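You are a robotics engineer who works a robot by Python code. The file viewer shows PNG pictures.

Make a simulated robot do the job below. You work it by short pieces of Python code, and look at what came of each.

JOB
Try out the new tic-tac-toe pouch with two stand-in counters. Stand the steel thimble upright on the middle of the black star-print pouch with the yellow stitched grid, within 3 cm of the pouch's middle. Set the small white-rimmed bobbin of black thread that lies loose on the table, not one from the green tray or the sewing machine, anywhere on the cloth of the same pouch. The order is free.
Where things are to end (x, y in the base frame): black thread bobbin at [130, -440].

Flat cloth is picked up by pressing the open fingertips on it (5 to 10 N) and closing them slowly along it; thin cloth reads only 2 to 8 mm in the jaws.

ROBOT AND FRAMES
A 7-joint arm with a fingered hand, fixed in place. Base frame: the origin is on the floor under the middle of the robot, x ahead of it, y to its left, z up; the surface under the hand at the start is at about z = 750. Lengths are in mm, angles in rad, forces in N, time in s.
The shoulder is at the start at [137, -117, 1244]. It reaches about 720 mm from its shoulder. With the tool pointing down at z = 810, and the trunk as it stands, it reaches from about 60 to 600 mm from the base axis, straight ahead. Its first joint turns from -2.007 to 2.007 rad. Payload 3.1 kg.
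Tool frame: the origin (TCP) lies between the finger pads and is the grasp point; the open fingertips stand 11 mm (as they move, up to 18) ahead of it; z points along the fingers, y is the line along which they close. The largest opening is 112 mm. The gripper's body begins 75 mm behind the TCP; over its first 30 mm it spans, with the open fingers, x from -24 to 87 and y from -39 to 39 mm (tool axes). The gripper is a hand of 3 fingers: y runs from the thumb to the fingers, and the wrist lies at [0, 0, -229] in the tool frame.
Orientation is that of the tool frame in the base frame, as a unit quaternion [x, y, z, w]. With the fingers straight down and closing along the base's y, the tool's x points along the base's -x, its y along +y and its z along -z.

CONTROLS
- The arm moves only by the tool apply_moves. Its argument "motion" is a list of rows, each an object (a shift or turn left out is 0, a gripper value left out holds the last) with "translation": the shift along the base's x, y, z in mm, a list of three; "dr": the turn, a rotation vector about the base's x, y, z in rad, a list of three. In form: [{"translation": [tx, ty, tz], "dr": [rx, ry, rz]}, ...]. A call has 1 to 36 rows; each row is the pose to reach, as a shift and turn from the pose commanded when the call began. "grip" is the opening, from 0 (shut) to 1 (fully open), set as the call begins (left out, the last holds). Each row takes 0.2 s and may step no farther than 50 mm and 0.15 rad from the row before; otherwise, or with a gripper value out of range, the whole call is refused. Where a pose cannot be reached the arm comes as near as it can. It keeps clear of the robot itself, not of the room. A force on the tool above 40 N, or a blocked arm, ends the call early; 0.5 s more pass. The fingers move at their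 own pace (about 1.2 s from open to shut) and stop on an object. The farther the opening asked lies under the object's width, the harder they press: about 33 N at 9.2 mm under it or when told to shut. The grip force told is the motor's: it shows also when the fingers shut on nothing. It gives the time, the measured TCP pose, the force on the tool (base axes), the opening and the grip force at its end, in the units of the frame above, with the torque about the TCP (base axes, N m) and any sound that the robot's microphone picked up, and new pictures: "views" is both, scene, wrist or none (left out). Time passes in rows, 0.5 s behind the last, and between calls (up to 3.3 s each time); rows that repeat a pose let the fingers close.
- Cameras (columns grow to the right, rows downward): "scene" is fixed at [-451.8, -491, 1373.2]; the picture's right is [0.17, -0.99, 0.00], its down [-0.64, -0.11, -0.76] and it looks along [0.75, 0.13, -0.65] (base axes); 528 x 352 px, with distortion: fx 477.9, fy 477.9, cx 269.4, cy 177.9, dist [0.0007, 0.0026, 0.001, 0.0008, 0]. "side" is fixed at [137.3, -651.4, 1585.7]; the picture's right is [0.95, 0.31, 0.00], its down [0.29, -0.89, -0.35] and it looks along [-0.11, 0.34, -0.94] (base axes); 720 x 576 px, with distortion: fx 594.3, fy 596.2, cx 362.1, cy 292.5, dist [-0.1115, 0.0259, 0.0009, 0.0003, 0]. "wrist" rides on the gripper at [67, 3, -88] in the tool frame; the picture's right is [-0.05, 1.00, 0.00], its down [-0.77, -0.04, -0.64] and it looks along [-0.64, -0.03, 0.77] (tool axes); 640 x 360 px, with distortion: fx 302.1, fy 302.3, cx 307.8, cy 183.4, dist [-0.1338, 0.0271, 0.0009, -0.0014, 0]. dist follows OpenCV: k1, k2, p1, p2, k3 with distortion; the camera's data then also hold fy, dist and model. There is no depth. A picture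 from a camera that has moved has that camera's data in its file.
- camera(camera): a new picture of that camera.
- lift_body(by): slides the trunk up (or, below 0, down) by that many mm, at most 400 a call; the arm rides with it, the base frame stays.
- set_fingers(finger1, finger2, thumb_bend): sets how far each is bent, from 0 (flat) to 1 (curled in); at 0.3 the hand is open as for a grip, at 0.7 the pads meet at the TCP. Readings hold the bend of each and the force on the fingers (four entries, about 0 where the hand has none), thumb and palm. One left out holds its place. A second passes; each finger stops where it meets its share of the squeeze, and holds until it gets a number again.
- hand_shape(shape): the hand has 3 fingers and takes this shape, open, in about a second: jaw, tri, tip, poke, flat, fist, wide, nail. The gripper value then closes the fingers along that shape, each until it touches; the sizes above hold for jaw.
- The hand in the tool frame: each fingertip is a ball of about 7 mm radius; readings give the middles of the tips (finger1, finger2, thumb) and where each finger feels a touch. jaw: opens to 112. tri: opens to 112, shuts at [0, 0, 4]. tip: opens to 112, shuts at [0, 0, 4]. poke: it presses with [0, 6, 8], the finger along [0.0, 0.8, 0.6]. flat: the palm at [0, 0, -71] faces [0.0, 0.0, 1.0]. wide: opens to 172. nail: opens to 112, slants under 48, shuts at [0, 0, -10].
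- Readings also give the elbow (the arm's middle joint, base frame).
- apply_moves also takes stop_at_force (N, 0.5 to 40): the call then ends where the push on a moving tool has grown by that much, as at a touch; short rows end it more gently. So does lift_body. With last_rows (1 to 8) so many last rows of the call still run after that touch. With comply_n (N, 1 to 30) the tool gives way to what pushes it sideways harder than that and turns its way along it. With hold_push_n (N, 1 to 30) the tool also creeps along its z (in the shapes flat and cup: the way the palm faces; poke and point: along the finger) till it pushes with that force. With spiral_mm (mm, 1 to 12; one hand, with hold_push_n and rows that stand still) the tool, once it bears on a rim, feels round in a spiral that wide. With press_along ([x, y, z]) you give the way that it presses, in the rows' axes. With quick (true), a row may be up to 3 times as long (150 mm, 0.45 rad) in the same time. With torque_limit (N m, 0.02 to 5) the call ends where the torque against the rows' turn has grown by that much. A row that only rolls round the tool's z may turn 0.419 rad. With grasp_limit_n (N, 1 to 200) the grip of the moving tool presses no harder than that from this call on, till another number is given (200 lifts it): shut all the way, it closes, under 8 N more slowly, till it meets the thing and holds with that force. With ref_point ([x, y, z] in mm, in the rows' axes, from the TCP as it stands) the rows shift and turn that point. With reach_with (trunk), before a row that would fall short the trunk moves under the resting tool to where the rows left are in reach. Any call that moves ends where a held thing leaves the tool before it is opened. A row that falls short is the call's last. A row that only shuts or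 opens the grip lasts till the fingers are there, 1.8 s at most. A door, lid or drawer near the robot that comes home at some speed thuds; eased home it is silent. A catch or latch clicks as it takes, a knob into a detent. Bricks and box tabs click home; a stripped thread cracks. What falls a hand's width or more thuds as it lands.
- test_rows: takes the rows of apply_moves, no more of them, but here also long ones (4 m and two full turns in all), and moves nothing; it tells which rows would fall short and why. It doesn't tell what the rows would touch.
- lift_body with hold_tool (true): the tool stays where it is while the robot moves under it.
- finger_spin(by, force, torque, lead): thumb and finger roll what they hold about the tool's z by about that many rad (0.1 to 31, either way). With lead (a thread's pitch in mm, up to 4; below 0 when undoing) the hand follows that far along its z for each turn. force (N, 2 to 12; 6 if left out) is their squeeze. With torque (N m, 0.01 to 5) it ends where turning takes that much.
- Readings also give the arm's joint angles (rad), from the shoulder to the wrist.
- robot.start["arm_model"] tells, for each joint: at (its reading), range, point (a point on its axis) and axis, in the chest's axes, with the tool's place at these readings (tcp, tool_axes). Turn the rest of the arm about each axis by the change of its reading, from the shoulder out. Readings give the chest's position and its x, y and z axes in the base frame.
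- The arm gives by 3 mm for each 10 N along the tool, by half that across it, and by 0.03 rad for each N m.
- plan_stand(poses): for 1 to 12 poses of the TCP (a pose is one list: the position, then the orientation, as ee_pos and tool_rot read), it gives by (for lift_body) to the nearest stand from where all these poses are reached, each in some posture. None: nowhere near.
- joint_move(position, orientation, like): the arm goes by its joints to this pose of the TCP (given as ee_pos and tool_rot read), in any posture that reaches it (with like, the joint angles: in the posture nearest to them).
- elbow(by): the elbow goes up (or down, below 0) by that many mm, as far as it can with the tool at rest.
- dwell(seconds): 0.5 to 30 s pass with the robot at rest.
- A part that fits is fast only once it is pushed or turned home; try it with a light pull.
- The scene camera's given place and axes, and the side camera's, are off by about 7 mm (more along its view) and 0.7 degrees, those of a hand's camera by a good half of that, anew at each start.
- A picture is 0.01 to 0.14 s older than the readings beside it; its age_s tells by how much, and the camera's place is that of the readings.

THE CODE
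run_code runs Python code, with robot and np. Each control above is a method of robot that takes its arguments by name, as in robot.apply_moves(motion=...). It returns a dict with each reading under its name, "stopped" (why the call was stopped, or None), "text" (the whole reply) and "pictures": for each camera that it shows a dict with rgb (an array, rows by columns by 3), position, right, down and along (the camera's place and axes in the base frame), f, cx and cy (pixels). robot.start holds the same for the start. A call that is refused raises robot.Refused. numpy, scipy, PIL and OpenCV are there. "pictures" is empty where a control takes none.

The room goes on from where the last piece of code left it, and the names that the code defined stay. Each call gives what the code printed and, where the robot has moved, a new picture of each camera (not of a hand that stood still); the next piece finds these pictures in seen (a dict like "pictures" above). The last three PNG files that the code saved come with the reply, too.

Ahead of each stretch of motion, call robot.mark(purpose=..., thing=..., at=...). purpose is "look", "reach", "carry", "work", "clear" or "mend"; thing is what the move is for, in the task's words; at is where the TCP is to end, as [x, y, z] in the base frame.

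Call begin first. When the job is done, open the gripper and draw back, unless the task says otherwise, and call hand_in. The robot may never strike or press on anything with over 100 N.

Request:
begin()

```text
The code runs in /workdir/runs/start0.
time_s: 0.0
ee_pos: [170.2, -326.2, 967.7]
tool_rot: [0.0, 1.0, 0.0, -0.001]
contact_force: [0.1, 0.0, -0.4]
wrist_torque: [-0.03, 0.01, 0.0]
grip_width: 112.0
gripper_force: 0.1
shape: jaw
bend: [0.3, 0.3, 0.3]
finger forces: [0.1, 0.1, 0.0, 0.0, 0.0, 0.0]
fingertips: [[10.8, 62.7, 4.4], [-10.2, 62.0, 5.6], [0.1, -62.6, 4.0]]
joint angles: [0.988, 0.428, 0.695, 2.445, 1.459, 0.0, 1.838]
elbow: [161.7, -289.0, 1421.8]
trunk travel left (down, up): [-841.0, 149.0]
chest position: [-0.1, -0.5, 1264.1]
chest axes: [[1.0, -0.0004, -0.0001], [0.0004, 1.0, 0.0012], [0.0001, -0.0012, 1.0]]
at 0 s; pictures: scene, wrist, side
```

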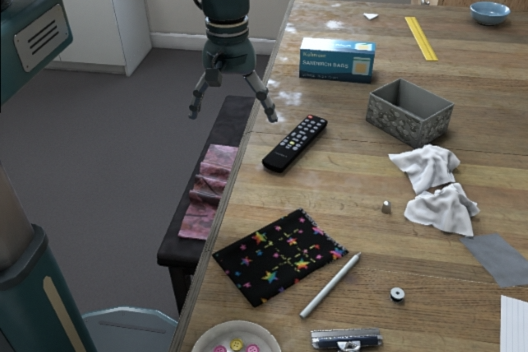

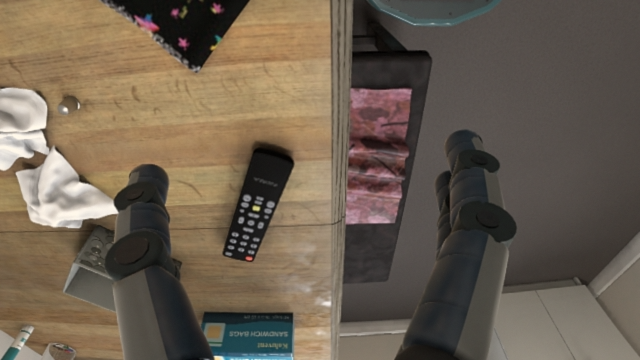

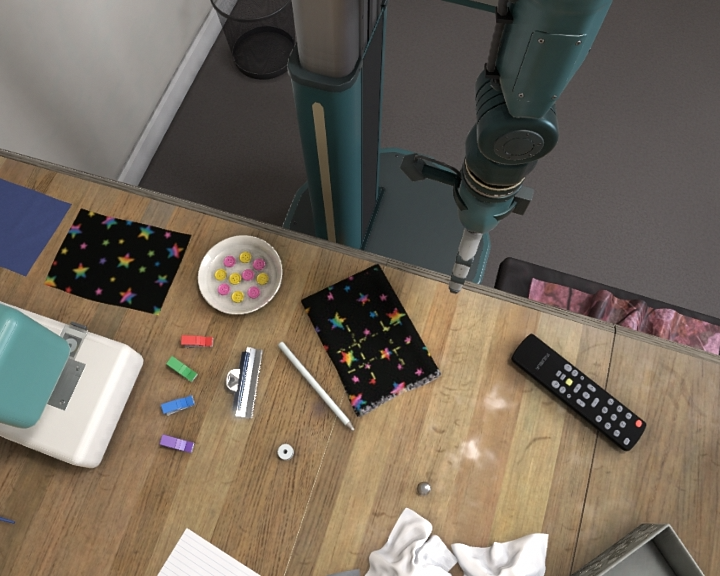

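```python
import numpy as np, cv2
from PIL import Image
st=robot.start
print(st.keys())
P=st['pictures']
for k,v in P.items():
    print(k,{a:(b if a!='rgb' else b.shape) for a,b in v.items()})
print(st['arm_model'])
def crop(img,box,s,name):
    x0,y0,x1,y1=box
    im=Image.fromarray(np.asarray(img).astype(np.uint8)).crop(box).resize(((x1-x0)*s,(y1-y0)*s),Image.BICUBIC)
    im.save(name)
crop(P['side']['rgb'],(260,250,470,510),4,'a.png')
crop(P['scene']['rgb'],(200,180,440,330),5,'b.png')
crop(P['wrist']['rgb'],(0,0,260,150),4,'c.png')
```

```text
dict_keys(['stopped', 'text', 'time_s', 'ee_pos', 'tool_rot', 'contact_force', 'wrist_torque', 'grip_width', 'gripper_force', 'shape', 'bend', 'finger forces', 'fingertips', 'joint angles', 'elbow', 'trunk travel left (down, up)', 'chest position', 'chest axes', 'pictures', 'arm_model'])
scene {'position': array([-451.8, -491. , 1373.2]), 'right': array([ 0.1694, -0.9856,  0.    ]), 'down': array([-0.6373, -0.1095, -0.7628]), 'along': array([ 0.7517,  0.1292, -0.6467]), 'f': 477.9, 'cx': 269.4, 'cy': 177.9, 'fy': 477.9, 'dist': array([0.0007, 0.0026, 0.001 , 0.0008, 0.    ]), 'model': 'radial', 'age_s': 0.025, 'rgb': (352, 528, 3)}
wrist {'position': array([ 101.8, -321.8, 1056.3]), 'right': array([4.730e-02, 9.989e-01, 8.000e-04]), 'down': array([ 0.7708, -0.037 ,  0.6361]), 'along': array([ 0.6354, -0.0295, -0.7716]), 'f': 302.1, 'cx': 307.8, 'cy': 183.4, 'fy': 302.3, 'dist': array([-0.1338,  0.0271,  0.0009, -0.0014,  0.    ]), 'model': 'radial', 'age_s': 0.051, 'rgb': (360, 640, 3)}
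side {'position': array([ 137.3, -651.4, 1585.7]), 'right': array([0.9513, 0.3082, 0.    ]), 'down': array([ 0.2882, -0.8896, -0.3545]), 'along': array([-0.1092,  0.3372, -0.9351]), 'f': 594.3, 'cx': 362.1, 'cy': 292.5, 'fy': 596.2, 'dist': array([-0.1115,  0.0259,  0.0009,  0.0003,  0.    ]), 'model': 'radial', 'age_s': 0.033, 'rgb': (576, 720, 3)}
{'at': [0.98821, 0.42743, 0.69516, 2.44608, 1.45944, 0.0, 1.83766], 'range': [[-1.95477, 1.95477], [-2.35619, 2.35619], [-0.31416, 2.70526], [0.03491, 2.56563], [-2.86234, 2.86234], [-2.00713, 2.00713], [-3.00197, 3.00197]], 'point': [[59.9, 1.4, -99.9], [136.9, -115.4, -19.7], [136.9, -115.3, 0.3], [164.2, -289.5, 159.9], [169.3, -322.7, 87.3], [169.3, -322.9, -67.2], [169.4, -323.0, -137.2]], 'axis': [[0.0001, -0.0012, -1.0], [0.0001, -0.0012, -1.0], [0.988, 0.1544, -0.0001], [0.988, 0.1544, -0.0001], [0.0001, -0.0016, -1.0], [0.2633, -0.9647, 0.0016], [0.0001, -0.0016, -1.0]], 'slides': [False, False, False, False, False, False, False], 'tcp': [169.4, -323.3, -295.9], 'tool_axes': [[-1.0, 0.0004, -0.0001], [0.0004, 1.0, -0.0016], [0.0001, -0.0016, -1.0]]}
at 0 s; pictures: a.png, b.png, c.png
```

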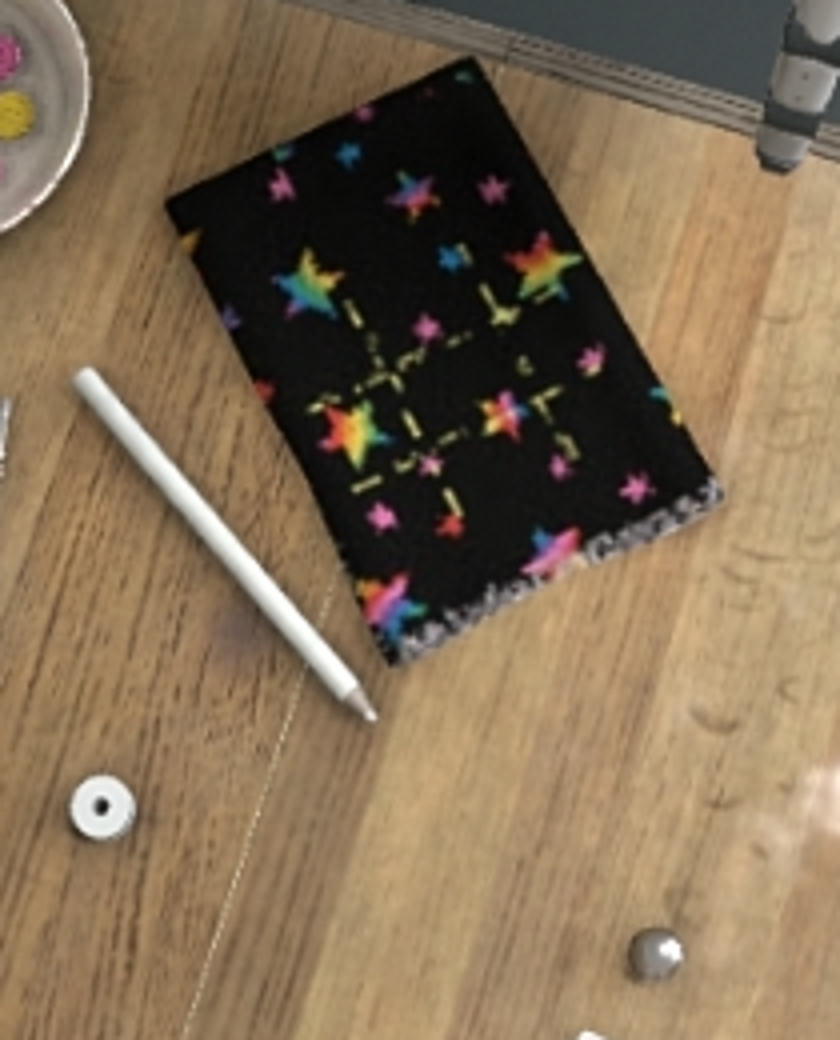

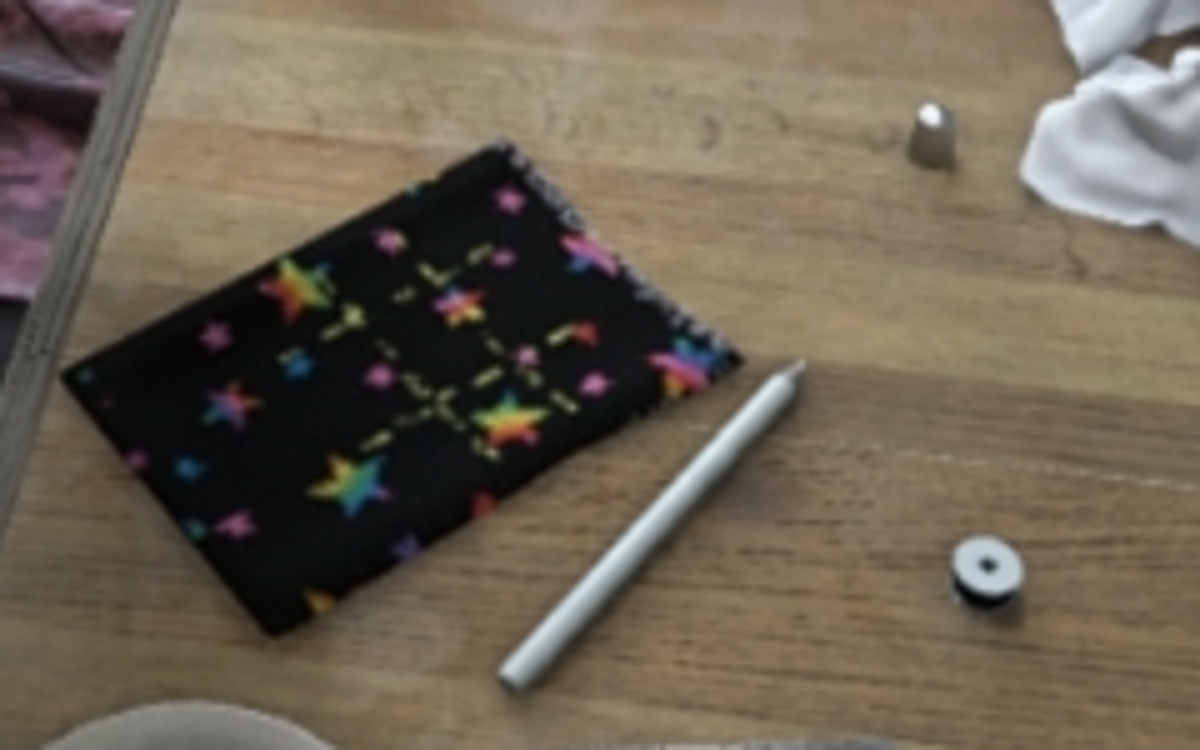

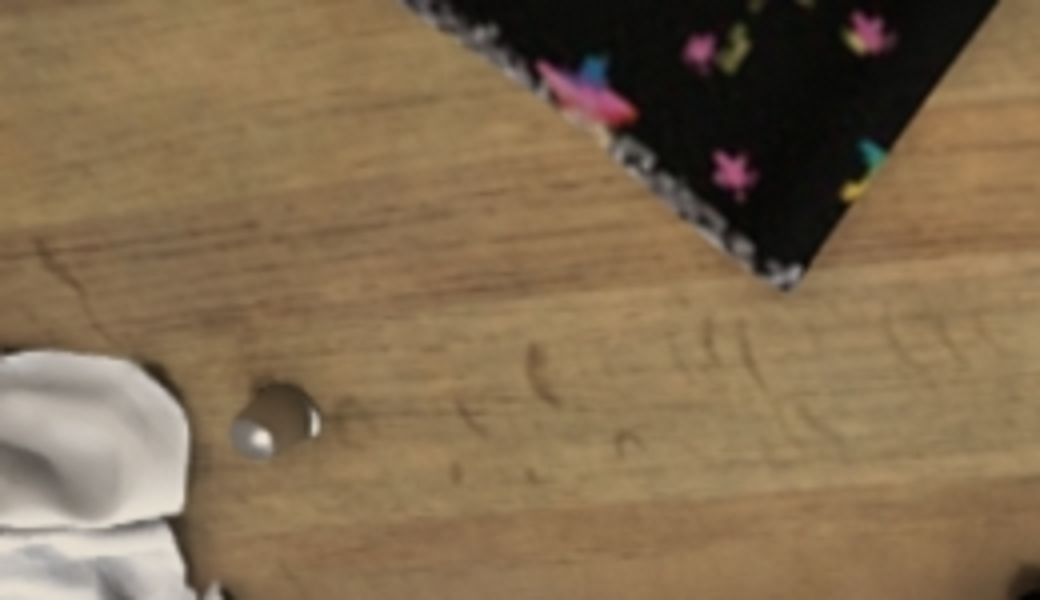

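```python
def K(c): return np.array([[c['f'],0,c['cx']],[0,c.get('fy',c['f']),c['cy']],[0,0,1.]])
def Rm(c): return np.array([c['right'],c['down'],c['along']],float)
def ray(c,uv):
    p=cv2.undistortPointsIter(np.array([[uv]],float),K(c),np.array(c['dist'],float),None,None,(3,100,1e-9))[0,0]
    d=Rm(c).T@np.array([p[0],p[1],1.]); return np.array(c['position'],float),d/np.linalg.norm(d)
def onz(c,uv,z):
    o,d=ray(c,uv); return o+d*(z-o[2])/d[2]
def proj(c,X):
    Xc=(np.atleast_2d(X)-c['position'])@Rm(c).T
    return cv2.projectPoints(Xc.astype(float),np.zeros(3),np.zeros(3),K(c),np.array(c['dist'],float))[0][:,0]
def tri(rs):
    A=np.zeros((3,3));b=np.zeros(3)
    for o,d in rs:
        M=np.eye(3)-np.outer(d,d);A+=M;b+=M@o
    X=np.linalg.solve(A,b)
    return X,[np.linalg.norm(np.cross(X-o,d)) for o,d in rs]
def un(p,o,s): return (o[0]+(p[0]+.5)/s-.5,o[1]+(p[1]+.5)/s-.5)
sd=lambda p:un(p,(260,250),4); sc=lambda p:un(p,(200,180),5); wr=lambda p:un(p,(0,0),4)
pts={'c1':((472,57),(62,375),None),'c2':((166,203),(273,637),None),'c3':((394,666),(746,360),None),'c4':((727,494),(503,140),(790,294)),
'pink':((636,487),(511,199),(734,173)),'pink2':((559,466),(502,257),(701,52)),'pink3':((591,358),(389,240),(870,33)),
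'bobtop':((102,806),(988,566),None),'thimtop':((657,958),(932,112),(254,437)),'pentip':((376,720),(805,361),None),'pinkc':((427,328),(379,376),None)}
np.set_printoptions(precision=1,suppress=True)
for k,(a,b,c) in pts.items():
    rs=[ray(P['side'],sd(a)),ray(P['scene'],sc(b))]
    print(k,*tri(rs),'side',onz(P['side'],sd(a),750),'scene',onz(P['scene'],sc(b),750))
    if c: print('    w',*tri(rs+[ray(P['wrist'],wr(c))]),onz(P['wrist'],wr(c),750), tri([rs[0],ray(P['wrist'],wr(c))]), tri([rs[1],ray(P['wrist'],wr(c))]))
crop(P['side']['rgb'],(404,468,444,508),16,'a.png')
crop(P['scene']['rgb'],(366,187,406,227),16,'b.png')
crop(P['scene']['rgb'],(378,275,418,315),16,'c.png')
```

```text
c1 [  49.  -305.9  762.2] [np.float64(2.313751934208514), np.float64(2.3137519342084936)] side [  47.9 -298.2  750. ] scene [  58.  -304.6  750. ]
c2 [ -40.6 -395.9  763.4] [np.float64(1.4491280349160383), np.float64(1.4491280349160722)] side [ -43.3 -390.2  750. ] scene [ -32.  -395.2  750. ]
c3 [  91.8 -530.6  764.3] [np.float64(1.2807849653717316), np.float64(1.2807849653717223)] side [  91.3 -527.3  750. ] scene [ 104.  -532.8  750. ]
c4 [ 184.9 -437.5  762.7] [np.float64(1.775330625244497), np.float64(1.7753306252447554)] side [ 186.  -432.3  750. ] scene [ 197.4 -438.1  750. ]
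    w [ 189.9 -436.8  760.8] [np.float64(4.851354704905787), np.float64(3.353241241131914), np.float64(6.584958392566387)] [ 200.3 -441.2  750. ] (array([ 189.4, -435.3,  769. ]), [np.float64(4.923186226688671), np.float64(4.923186226688607)]) (array([ 199.1, -439.4,  750.1]), [np.float64(1.8460060233231277), np.float64(1.8460060233231605)])
pink [ 153.6 -444.6  764. ] [np.float64(1.204183855275001), np.float64(1.2041838552748607)] side [ 154.1 -439.9  750. ] scene [ 167.  -444.8  750. ]
    w [ 159.4 -443.6  760.3] [np.float64(5.601602470313787), np.float64(2.5735403836080524), np.float64(6.871304226174197)] [ 168.6 -447.7  750. ] (array([ 159.3, -442.3,  766.7]), [np.float64(5.810662392333901), np.float64(5.8106623923339225)]) (array([ 167.6, -445.9,  750.8]), [np.float64(1.52447345281303), np.float64(1.524473452813054)])
pink2 [ 125.6 -445.1  763.1] [np.float64(0.8702509607042503), np.float64(0.870250960704176)] side [ 125.5 -441.   750. ] scene [ 137.6 -445.   750. ]
    w [ 131.7 -444.4  758.8] [np.float64(6.096676185180637), np.float64(2.09763086011507), np.float64(7.242575188571961)] [ 140.1 -448.3  750. ] (array([ 132. , -443.3,  764.9]), [np.float64(6.345997288789444), np.float64(6.345997288789505)]) (array([ 139.1, -446.5,  750.1]), [np.float64(1.8748385283688933), np.float64(1.8748385283686624)])
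pink3 [ 125.1 -404.8  765.3] [np.float64(1.3656291176991755), np.float64(1.365629117699084)] side [ 125.1 -398.8  750. ] scene [ 139. -404.  750.]
    w [ 131.2 -403.8  761.1] [np.float64(6.138784950928638), np.float64(2.475206836374439), np.float64(7.2633493075096185)] [ 139.9 -407.1  750. ] (array([ 131.4, -403.1,  769.4]), [np.float64(6.209659346685152), np.float64(6.209659346685172)]) (array([ 139. , -405.4,  751.1]), [np.float64(1.507692754850007), np.float64(1.5076927548499879)])
bobtop [  13.9 -606.3  773.3] [np.float64(0.6508252208406089), np.float64(0.6508252208409578)] side [  10.6 -604.3  750. ] scene [  31.8 -611.4  750. ]
thimtop [ 204.3 -593.8  781.8] [np.float64(2.249460901197737), np.float64(2.2494609011978155)] side [ 206.4 -593.8  750. ] scene [ 240.4 -597.1  750. ]
    w [ 209.9 -593.1  776.5] [np.float64(6.171173511298129), np.float64(0.908089320796631), np.float64(5.441207764125942)] [ 225.7 -616.8  750. ] (array([ 209.9, -593.8,  775.1]), [np.float64(5.770113443137284), np.float64(5.7701134431373315)]) (array([ 215.7, -593.6,  773.1]), [np.float64(0.7970346823308533), np.float64(0.7970346823308286)])
pentip [  91.9 -550.1  767.3] [np.float64(0.9311559598497438), np.float64(0.9311559598500108)] side [  91.1 -547.   750. ] scene [ 107.  -552.6  750. ]
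pinkc [  65.5 -411.2  762.7] [np.float64(1.0872324229993433), np.float64(1.0872324229994146)] side [  64.5 -406.3  750. ] scene [  75.8 -410.6  750. ]
at 0 s; pictures: a.png, b.png, c.png
```

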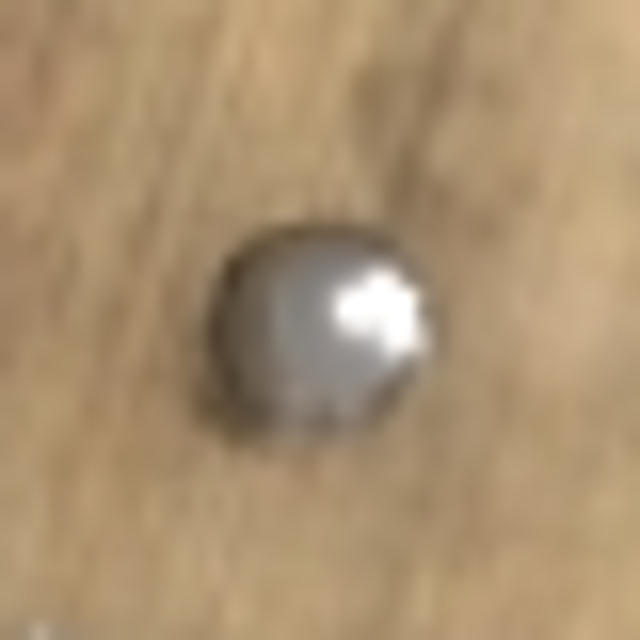

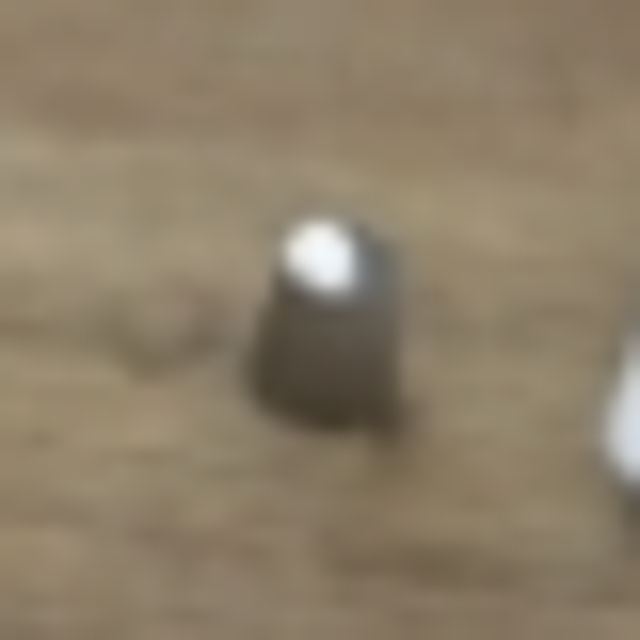

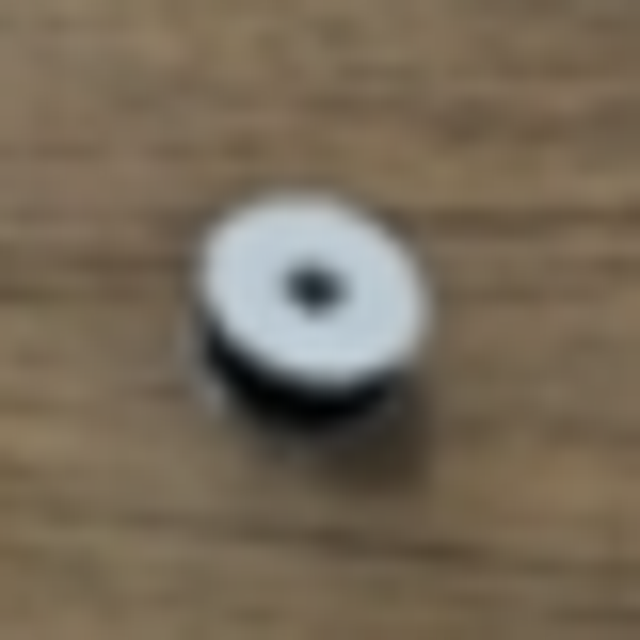

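```python
from scipy.spatial.transform import Rotation as Rot
def tips(r):
    R=Rot.from_quat(r['tool_rot']).as_matrix()
    return np.array(r['ee_pos'])+np.array(r['fingertips'])@R.T
T=tips(st);print(T)
from PIL import ImageDraw
def over(c,box,s,X,name,rad=None):
    x0,y0,x1,y1=box
    im=Image.fromarray(np.asarray(c['rgb']).astype(np.uint8)).crop(box).resize(((x1-x0)*s,(y1-y0)*s),Image.BICUBIC)
    d=ImageDraw.Draw(im)
    X=np.atleast_2d(X)
    for Xi,(u,v) in zip(X,proj(c,X)):
        u=(u-x0+.5)*s-.5;v=(v-y0+.5)*s-.5
        r=2 if rad is None else rad*c['f']/((Xi-c['position'])@c['along'])*s
        d.ellipse([u-r,v-r,u+r,v+r],outline=(255,0,0))
    im.save(name)
over(P['side'],(420,230,500,310),10,T,'a.png',7)
over(P['scene'],(175,60,295,140),9,T,'b.png',7)
over(P['wrist'],(90,100,540,260),3,T,'c.png',7)
p0=np.array(st['ee_pos'])
rows=[{'translation':list(np.array(p)-p0)} for p in [(25,-605,830),(25,-609,765),(25,-609,810),(130,-440,810),(130,-440,768),(130,-440,820),(216,-594,820),(216,-594,768),(216,-594,810),(82,-418,810),(82,-418,770),(82,-418,900)]]
print(robot.test_rows(motion=rows)['text'])
```

```text
[[ 159.4 -263.5  963.3]
 [ 180.4 -264.2  962.1]
 [ 170.1 -388.8  963.7]]
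would fall short: row 1, 2, 3, 4, 7, 8, 9, 10 (row 1: the arm can't take that pose from this posture; short by 314.0 mm and 0.0 rad; another posture of the arm reaches the last pose; with reach_with the robot looks for a place from which the rows are in reach)
fingertips at the last pose, as now bent (base frame): [[71.0, -354.0, 895.0], [91.0, -354.0, 895.0], [81.0, -479.0, 896.0]]
at 0 s; pictures: scene, wrist, side, a.png, b.png, c.png
```

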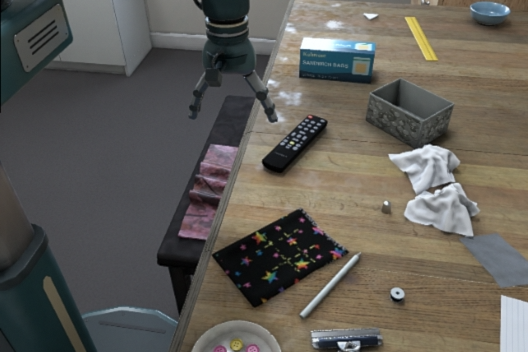

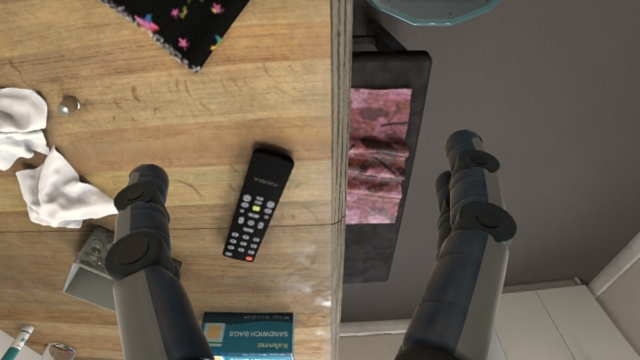

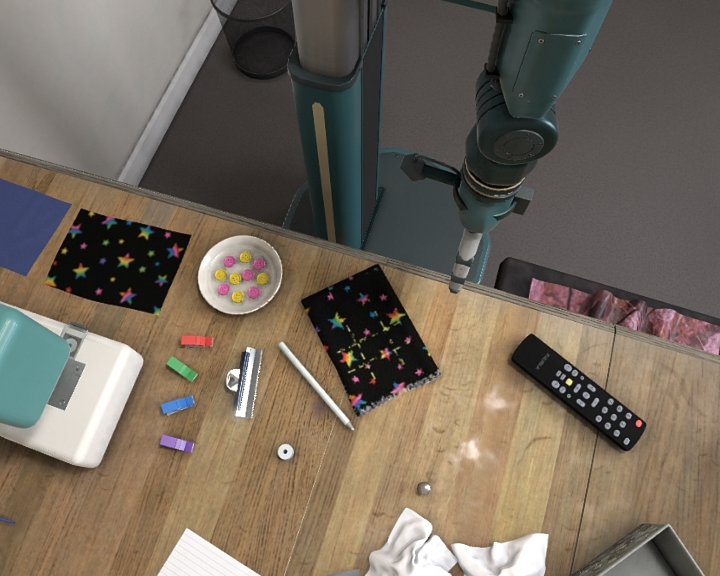

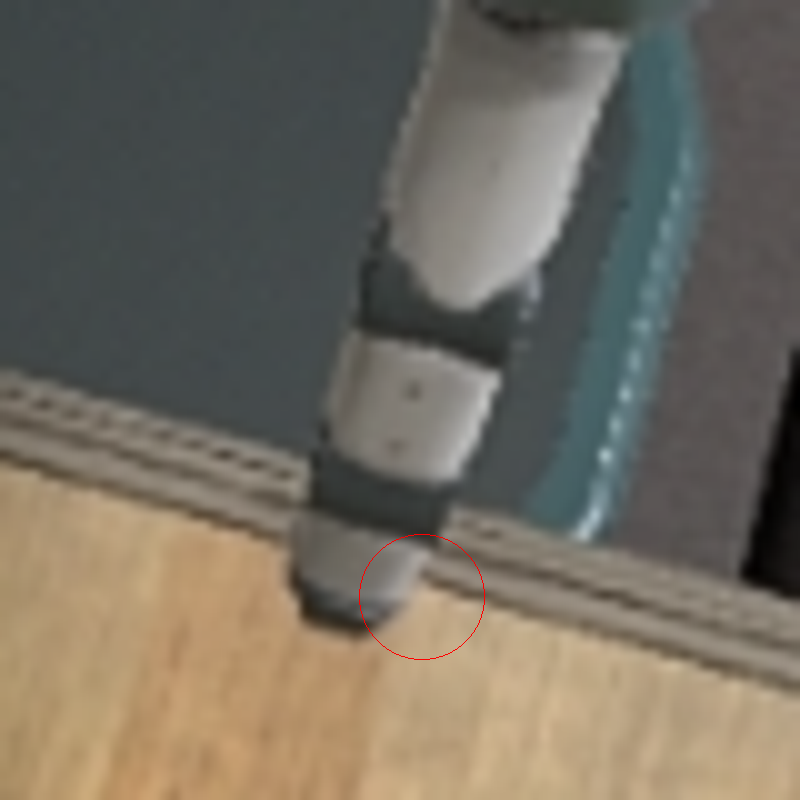

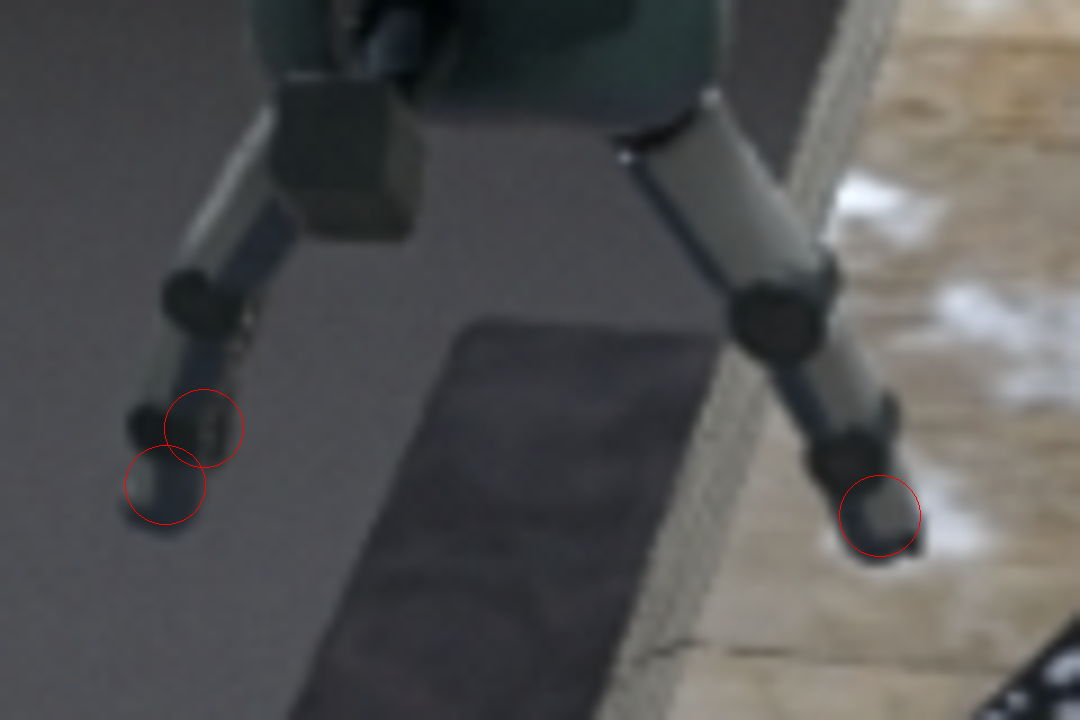

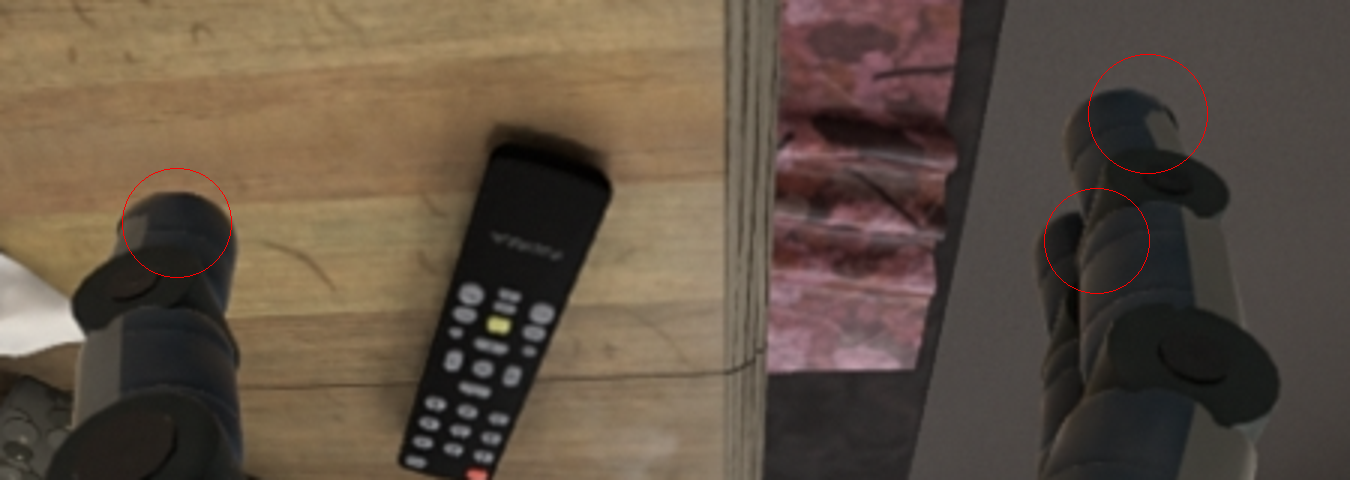

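```python
np.set_printoptions(precision=3,suppress=True)
am=st['arm_model']; q0=np.array(am['at']); rng=np.array(am['range'])
Cp=np.array(st['chest position']); CA=np.array(st['chest axes'])
def fk(q,drop=0,full=False):
    R=np.eye(3);t=np.zeros(3);js=[]
    for i in range(7):
        a=np.array(am['axis'][i]);a/=np.linalg.norm(a);p=np.array(am['point'][i])
        js.append(R@p+t)
        Ri=Rot.from_rotvec(a*(q[i]-q0[i])).as_matrix()
        t=t+R@(p-Ri@p);R=R@Ri
    p=R@np.array(am['tcp'])+t; Rt=R@np.array(am['tool_axes']).T
    B=CA.T; o=Cp-[0,0,drop]
    if full: return B@p+o,B@Rt,[B@j+o for j in js]
    return B@p+o,B@Rt
print(fk(q0))
Rdown=Rot.from_quat([0,1,0,0])
def ori(yaw,lean):
    # yaw about base z from the start orientation, then lean about the closing axis (fingers toward tool +x)
    return Rot.from_euler('z',yaw,degrees=True)*Rdown*Rot.from_euler('y',lean,degrees=True)
print(ori(90,12).as_matrix())
from scipy.optimize import least_squares
def ik(p,R,drop,seed):
    def f(q):
        a,b=fk(q,drop)
        return np.r_[a-p,300*Rot.from_matrix(b@R.as_matrix().T).as_rotvec(),0.5*(q-seed)]
    s=least_squares(f,np.clip(seed,rng[:,0]+.01,rng[:,1]-.01),bounds=(rng[:,0],rng[:,1]))
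    return s.x,np.linalg.norm(s.fun[:6])
seed=np.array([1.5,0.1,1.3,0.9,0,1,1.6])
for lean in (6,8,10,12,15):
    R=ori(90,lean)
    poses=[list(p)+list(R.as_quat()) for p in [(23,-609,762),(23,-609,830),(130,-440,766),(216,-594,768),(216,-594,820),(82,-418,770)]]
    print(lean,robot.plan_stand(poses=poses)['text'])
    for drop in (150,200):
        for p in [(23,-609,762),(216,-594,768)]:
            print('   ',drop,p,*ik(np.array(p),R,drop,seed))
```

```text
(array([ 169.141, -323.513,  967.795]), array([[-1.   ,  0.001, -0.   ],
       [ 0.001,  1.   , -0.   ],
       [ 0.   , -0.   , -1.   ]]))
[[-0.    -1.    -0.   ]
 [-0.978  0.    -0.208]
 [ 0.208  0.    -0.978]]
6 by: None
    150 (23, -609, 762) [1.596 0.048 1.593 0.508 0.01  0.936 1.491] 0.005949152456204843
    150 (216, -594, 768) [ 1.303  0.     1.678  0.305 -0.032  1.058  1.852] 0.12127316697831955
    200 (23, -609, 762) [1.561 0.095 1.36  0.767 0.011 0.911 1.479] 0.0006369132679311606
    200 (216, -594, 768) [ 1.298  0.007  1.377  0.702 -0.033  0.962  1.854] 0.0014068766448987657
8 by: None
    150 (23, -609, 762) [1.569 0.085 1.505 0.7   0.017 0.797 1.476] 0.0011668154579394861
    150 (216, -594, 768) [ 1.293  0.009  1.523  0.634 -0.049  0.851  1.869] 0.0021666856536553636
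    200 (23, -609, 762) [1.547 0.115 1.306 0.886 0.018 0.81  1.468] 0.0005625918301495035
    200 (216, -594, 768) [ 1.29   0.012  1.316  0.835 -0.049  0.856  1.868] 0.000556775237628306
10 by: None
    150 (23, -609, 762) [1.554 0.107 1.45  0.827 0.025 0.69  1.463] 0.0005513898740083632
    150 (216, -594, 768) [ 1.283  0.017  1.459  0.778 -0.069  0.738  1.888] 0.000733326012260022
    200 (23, -609, 762) [1.537 0.13  1.264 0.985 0.025 0.72  1.457] 0.0011865856411851518
    200 (216, -594, 768) [ 1.281  0.02   1.27   0.941 -0.067  0.764  1.884] 0.0011336247682255428
12 by: -200.0
    150 (23, -609, 762) [1.545 0.121 1.409 0.929 0.035 0.596 1.448] 0.0011829165490509315
    150 (216, -594, 768) [ 1.27   0.03   1.413  0.887 -0.093  0.642  1.91 ] 0.0012451103642227765
    200 (23, -609, 762) [1.53  0.141 1.228 1.071 0.035 0.635 1.445] 0.0016527188799169484
    200 (216, -594, 768) [ 1.268  0.032  1.232  1.03  -0.088  0.679  1.904] 0.0016690815367993031
15 by: -200.0
    150 (23, -609, 762) [1.541 0.128 1.361 1.055 0.057 0.466 1.424] 0.0019244860439894213
    150 (216, -594, 768) [ 1.238  0.065  1.363  1.015 -0.139  0.514  1.951] 0.002161534530966187
    200 (23, -609, 762) [1.527 0.147 1.184 1.184 0.055 0.514 1.423] 0.0022001859545797697
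    200 (216, -594, 768) [ 1.239  0.064  1.187  1.144 -0.129  0.561  1.939] 0.0023480769043877276
at 0 s; pictures: scene, wrist, side
```

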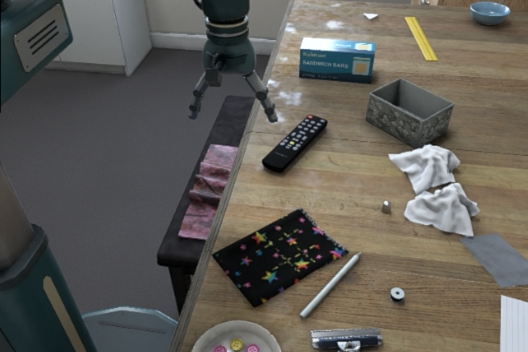

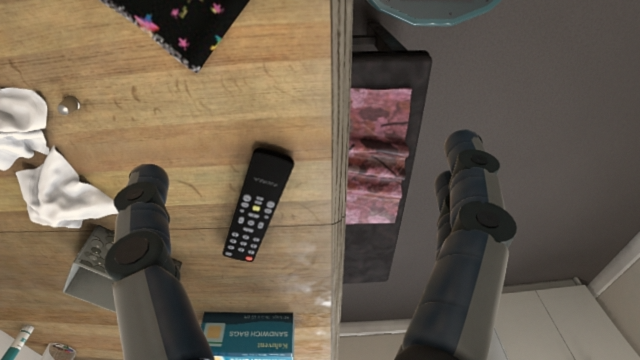

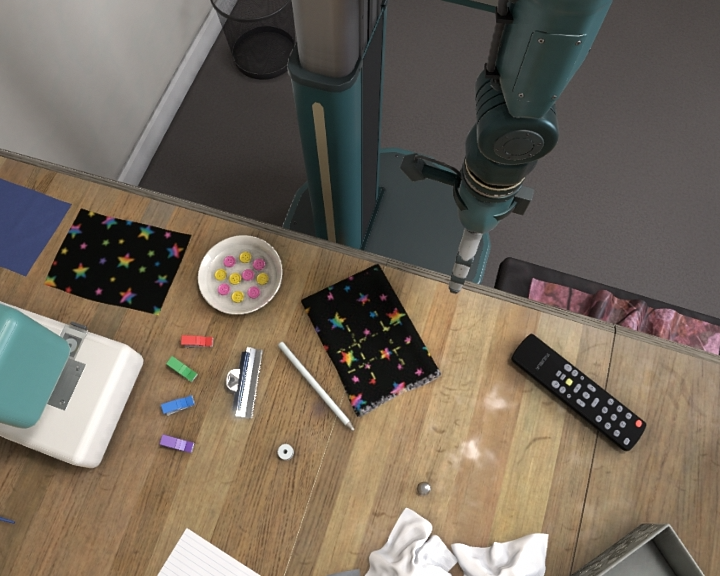

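```python
for nm,yaw,ps in (('bob',87,[(23,-609,768)]),('bob+',87,[(23,-609,768),(23,-605,810)]),('thim',105,[(216,-594,770)]),('thim+',105,[(216,-594,770),(214,-588,815)])):
  for lean in (4,6,7,8,9,10,11,12):
    R=ori(yaw,lean)
    print(nm,lean,robot.plan_stand(poses=[list(p)+list(R.as_quat()) for p in ps])['text'])
```

```text
bob 4 by: None
bob 6 by: None
bob 7 by: None
bob 8 by: None
bob 9 by: None
bob 10 by: None
bob 11 by: None
bob 12 by: -200.0
bob+ 4 by: None
bob+ 6 by: None
bob+ 7 by: None
bob+ 8 by: None
bob+ 9 by: None
bob+ 10 by: None
bob+ 11 by: None
bob+ 12 by: -200.0
thim 4 by: None
thim 6 by: -200.0
thim 7 by: -200.0
thim 8 by: -200.0
thim 9 by: -200.0
thim 10 by: -200.0
thim 11 by: -200.0
thim 12 by: -200.0
thim+ 4 by: None
thim+ 6 by: -200.0
thim+ 7 by: -200.0
thim+ 8 by: -200.0
thim+ 9 by: -200.0
thim+ 10 by: -200.0
thim+ 11 by: -200.0
thim+ 12 by: -200.0
at 0 s; pictures: scene, wrist, side
```

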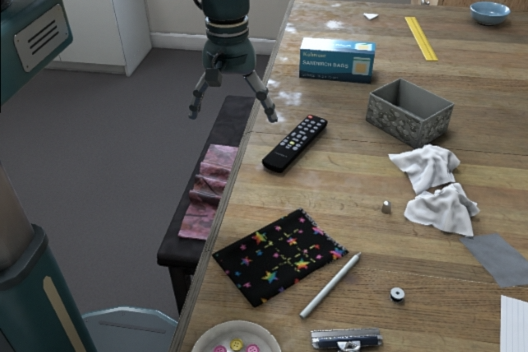

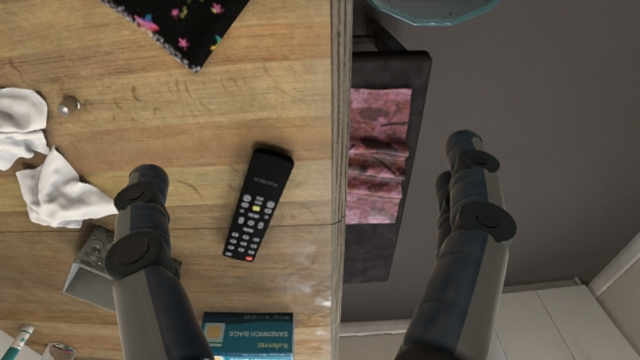

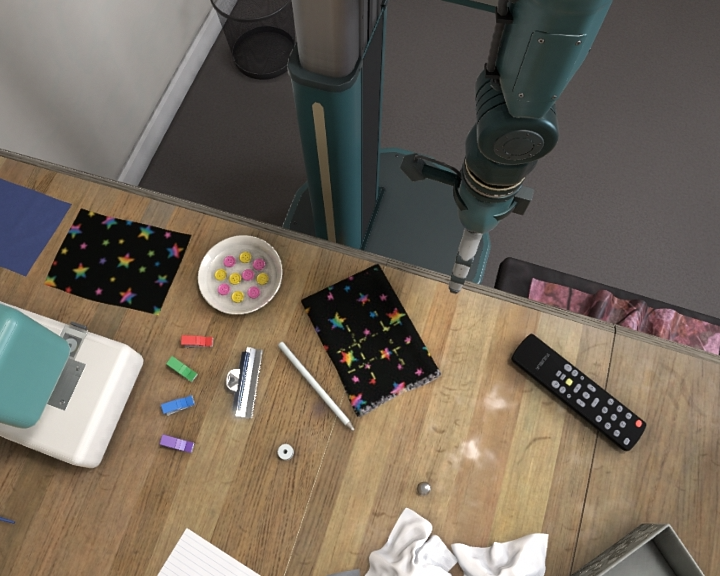

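```python
for yaw in (45,60,70,80,100,-100,-110):
  out=[]
  for lean in (6,8,9,10,11,12):
    R=ori(yaw,lean if yaw>0 else -lean)
    out.append((lean,robot.plan_stand(poses=[[23,-609,768]+list(R.as_quat())])['text'][4:]))
  print(yaw,out)
for x in (50,80,110,140):
  out=[]
  for lean in (6,8,10):
    R=ori(88,lean)
    out.append((lean,robot.plan_stand(poses=[[x,-609,768]+list(R.as_quat())])['text'][4:]))
  print('x',x,out)
```

```text
45 [(6, 'None'), (8, 'None'), (9, 'None'), (10, 'None'), (11, 'None'), (12, 'None')]
60 [(6, 'None'), (8, 'None'), (9, 'None'), (10, 'None'), (11, 'None'), (12, '-200.0')]
70 [(6, 'None'), (8, 'None'), (9, 'None'), (10, 'None'), (11, 'None'), (12, '-200.0')]
80 [(6, 'None'), (8, 'None'), (9, 'None'), (10, 'None'), (11, 'None'), (12, '-200.0')]
100 [(6, 'None'), (8, 'None'), (9, 'None'), (10, 'None'), (11, 'None'), (12, 'None')]
-100 [(6, 'None'), (8, 'None'), (9, 'None'), (10, 'None'), (11, 'None'), (12, '-200.0')]
-110 [(6, 'None'), (8, 'None'), (9, 'None'), (10, 'None'), (11, 'None'), (12, '-200.0')]
x 50 [(6, 'None'), (8, 'None'), (10, '-300.0')]
x 80 [(6, 'None'), (8, 'None'), (10, '-200.0')]
x 110 [(6, 'None'), (8, 'None'), (10, '-200.0')]
x 140 [(6, 'None'), (8, '-200.0'), (10, '-200.0')]
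at 0 s; pictures: scene, wrist, side
```

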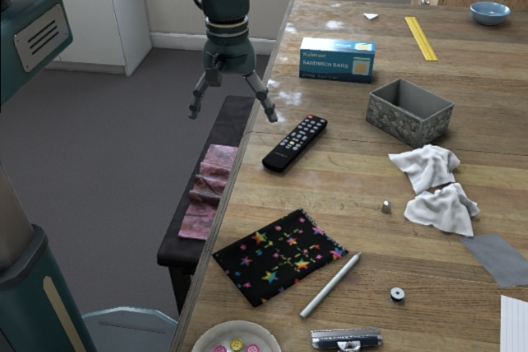

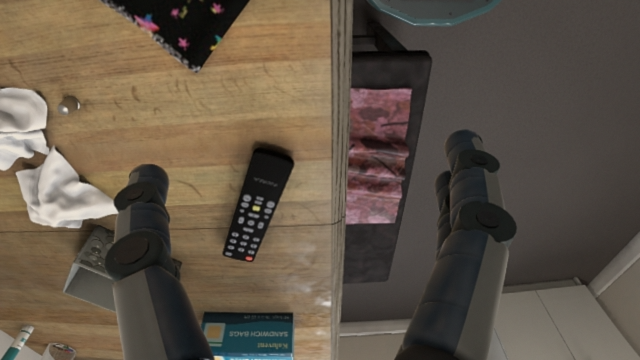

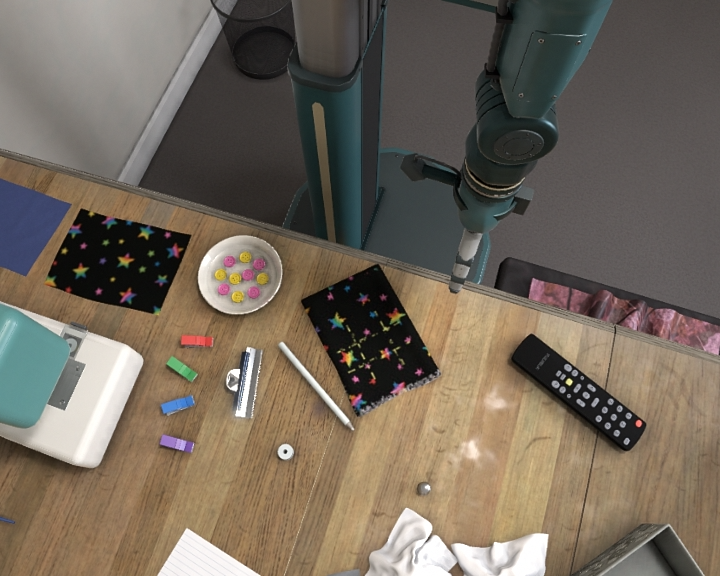

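```python
Rb=ori(77,12); Mb=Rb.as_matrix(); print(Mb)
B=np.array([23.,-609,759.3])
G=B-Mb@np.array([0,1.5,8]); print('grasp tcp',G)
DROP=230
pre=G-Mb[:,2]*60; print(pre)
def ik1(p,R,drop,seed,q1=0.988):
    def f(q):
        a,b=fk(np.r_[q1,q],drop)
        return np.r_[a-p,300*Rot.from_matrix(b@R.as_matrix().T).as_rotvec()]
    s=least_squares(f,seed[1:],bounds=(rng[1:,0],rng[1:,1]))
    return np.r_[q1,s.x],np.linalg.norm(s.fun)
qg,e=ik1(G,Rb,DROP,seed);print(qg,e)
qp,e=ik1(pre,Rb,DROP,seed);print(qp,e)
for s in np.linspace(0,1,11):
    p,R=fk(q0+(qp-q0)*s); print(round(s,1),p,R[:,2],R[:,0])
R0=Rot.from_quat(st['tool_rot'])
def rows_from(p0,R0,poses): return [{'translation':[float(x) for x in p-p0],'dr':[float(x) for x in (R*R0.inv()).as_rotvec()]} for p,R in poses]
N=14
ss=[(lambda u:0.5*u+0.5*(3*u*u-2*u**3))(i/N) for i in range(1,N+1)]
tgt=pre+[0,0,DROP]
dr=(Rb*R0.inv()).as_rotvec()
pathA=[(p0+(tgt-p0)*s,Rot.from_rotvec(dr*s)*R0) for s in ss]
print(robot.test_rows(motion=rows_from(p0,R0,pathA))['text'])
pathB=[]
for s in ss:
    p,R=fk(q0+(qp-q0)*s); pathB.append((p+(1-s)*(p0-fk(q0)[0]),Rot.from_matrix(R)))
print(robot.test_rows(motion=rows_from(p0,R0,pathB))['text'])
```

```text
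[[-0.22  -0.974 -0.047]
 [-0.953  0.225 -0.203]
 [ 0.208  0.    -0.978]]
grasp tcp [  24.836 -607.717  767.125]
[  27.642 -595.562  825.814]
[ 0.988  0.806  1.338  0.667 -0.001  0.927  1.575] 1.0143497843948493e-11
[ 0.988  0.806  1.088  0.913 -0.001  0.931  1.575] 2.626333522456041e-13
0.0 [ 169.141 -323.513  967.795] [-0. -0. -1.] [-1.     0.001  0.   ]
0.1 [ 187.787 -374.096  967.893] [ 0.1   -0.079 -0.992] [-0.986 -0.142 -0.088]
0.2 [ 199.849 -419.016  972.939] [ 0.182 -0.138 -0.974] [-0.946 -0.293 -0.135]
0.3 [ 204.707 -457.943  980.909] [ 0.243 -0.177 -0.954] [-0.885 -0.442 -0.143]
0.4 [ 201.953 -491.063  990.168] [ 0.28  -0.2   -0.939] [-0.807 -0.579 -0.117]
0.5 [ 191.364 -518.909  999.644] [ 0.292 -0.211 -0.933] [-0.715 -0.696 -0.066]
0.6 [ 172.889 -542.143 1008.924] [ 0.277 -0.214 -0.937] [-0.614 -0.79  -0.001]
0.7 [ 146.68  -561.337 1018.244] [ 0.235 -0.213 -0.948] [-0.508 -0.859  0.067]
0.8 [ 113.159 -576.783 1028.386] [ 0.165 -0.211 -0.963] [-0.403 -0.906  0.129]
0.9 [  73.087 -588.373 1040.49 ] [ 0.07  -0.208 -0.976] [-0.305 -0.936  0.178]
1.0 [  27.642 -595.562 1055.814] [-0.047 -0.203 -0.978] [-0.22  -0.953  0.208]
would fall short: row 4, 5, 6, 7, 8, 9, 10, 11, 12, 13, 14 (row 4: joint 5 at its end (1 is at the shoulder); short by 11.0 mm and 0.052 rad; another posture of the arm reaches the last pose; with reach_with the robot looks for a place from which the rows are in reach)
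fingertips at the last pose, as now bent (base frame): [[-36.0, -591.0, 1053.0], [-32.0, -572.0, 1049.0], [88.0, -609.0, 1052.0]]
every row is in reach
fingertips at the last pose, as now bent (base frame): [[-36.0, -591.0, 1053.0], [-32.0, -572.0, 1049.0], [88.0, -609.0, 1052.0]]
at 0 s; pictures: scene, wrist, side
```

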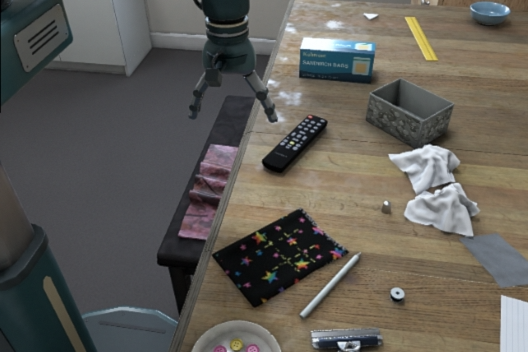

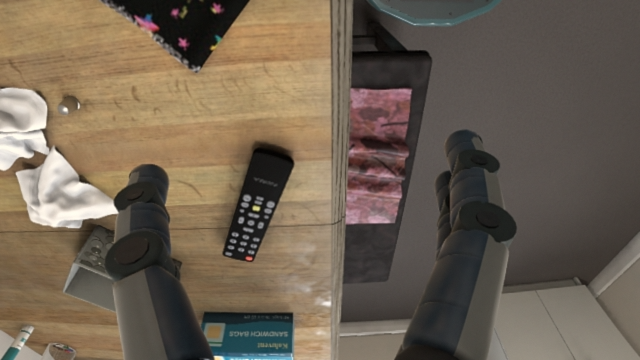

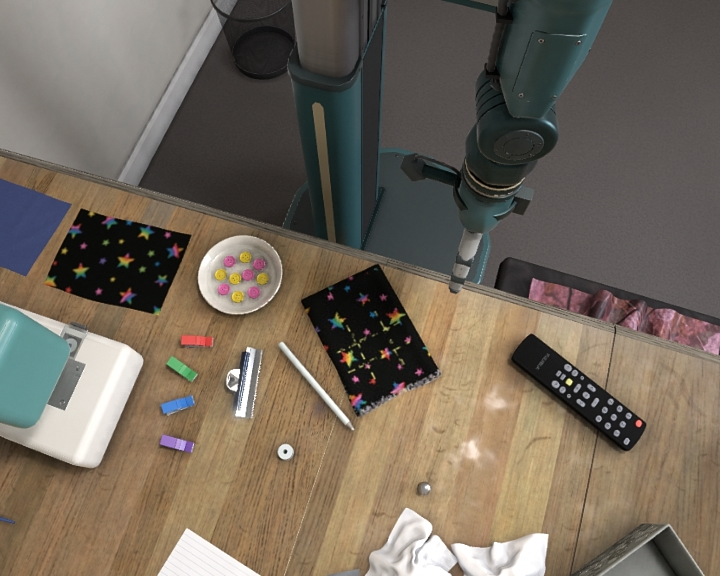

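```python
def chk(p0,R0,poses):
    a=[(p0,R0)]+list(poses)
    return max(np.linalg.norm(a[i+1][0]-a[i][0]) for i in range(len(poses))),max((a[i+1][1]*a[i][1].inv()).magnitude() for i in range(len(poses)))
for lean in (12,11,10,9):
  for DROP in (230,):
    Rb=ori(77,lean); Mb=Rb.as_matrix()
    G=B-Mb@np.array([0,1.5,8]); pre=G-Mb[:,2]*60
    qp,e=ik1(pre,Rb,DROP,seed)
    N=15
    ss=[(lambda u:0.6*u+0.4*(3*u*u-2*u**3))(i/N) for i in range(1,N+1)]
    for w in (0,0.5,1):
        path=[]
        for s in ss:
            p,R=fk(q0+(qp-q0)*s); p=p+(1-s)*(p0-fk(q0)[0])
            pl=p0+(pre+[0,0,DROP]-p0)*s
            path.append((w*p+(1-w)*pl,Rot.from_matrix(R)))
        ext=[(pre+[0,0,DROP]+Mb[:,2]*d,Rb) for d in (20,40,60,64)]+[(G+[0,-4,DROP-2],Rb)]
        print(lean,DROP,w,chk(p0,R0,path),robot.test_rows(motion=rows_from(p0,R0,path+ext))['text'].split('\n')[0])
```

```text
12 230 0 (np.float64(25.360582895036455), 0.12769542640015788) every row is in reach
12 230 0.5 (np.float64(25.052666521097574), 0.12769542640015788) every row is in reach
12 230 1 (np.float64(29.776034306540378), 0.12769542640015788) every row is in reach
11 230 0 (np.float64(25.452161421937735), 0.1295057909202339) every row is in reach
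11 230 0.5 (np.float64(25.262687024195824), 0.1295057909202339) every row is in reach
11 230 1 (np.float64(30.878205541316188), 0.1295057909202339) every row is in reach
10 230 0 (np.float64(25.543606951846115), 0.13163759332513314) every row is in reach
10 230 0.5 (np.float64(25.57841021980171), 0.13163759332513314) every row is in reach
10 230 1 (np.float64(32.15497128143184), 0.13163759332513314) every row is in reach
9 230 0 (np.float64(25.63489320174849), 0.1343073281533299) every row is in reach
9 230 0.5 (np.float64(26.037267998292236), 0.1343073281533299) every row is in reach
9 230 1 (np.float64(33.73241435282223), 0.1343073281533299) every row is in reach
at 0 s; pictures: scene, wrist, side
```

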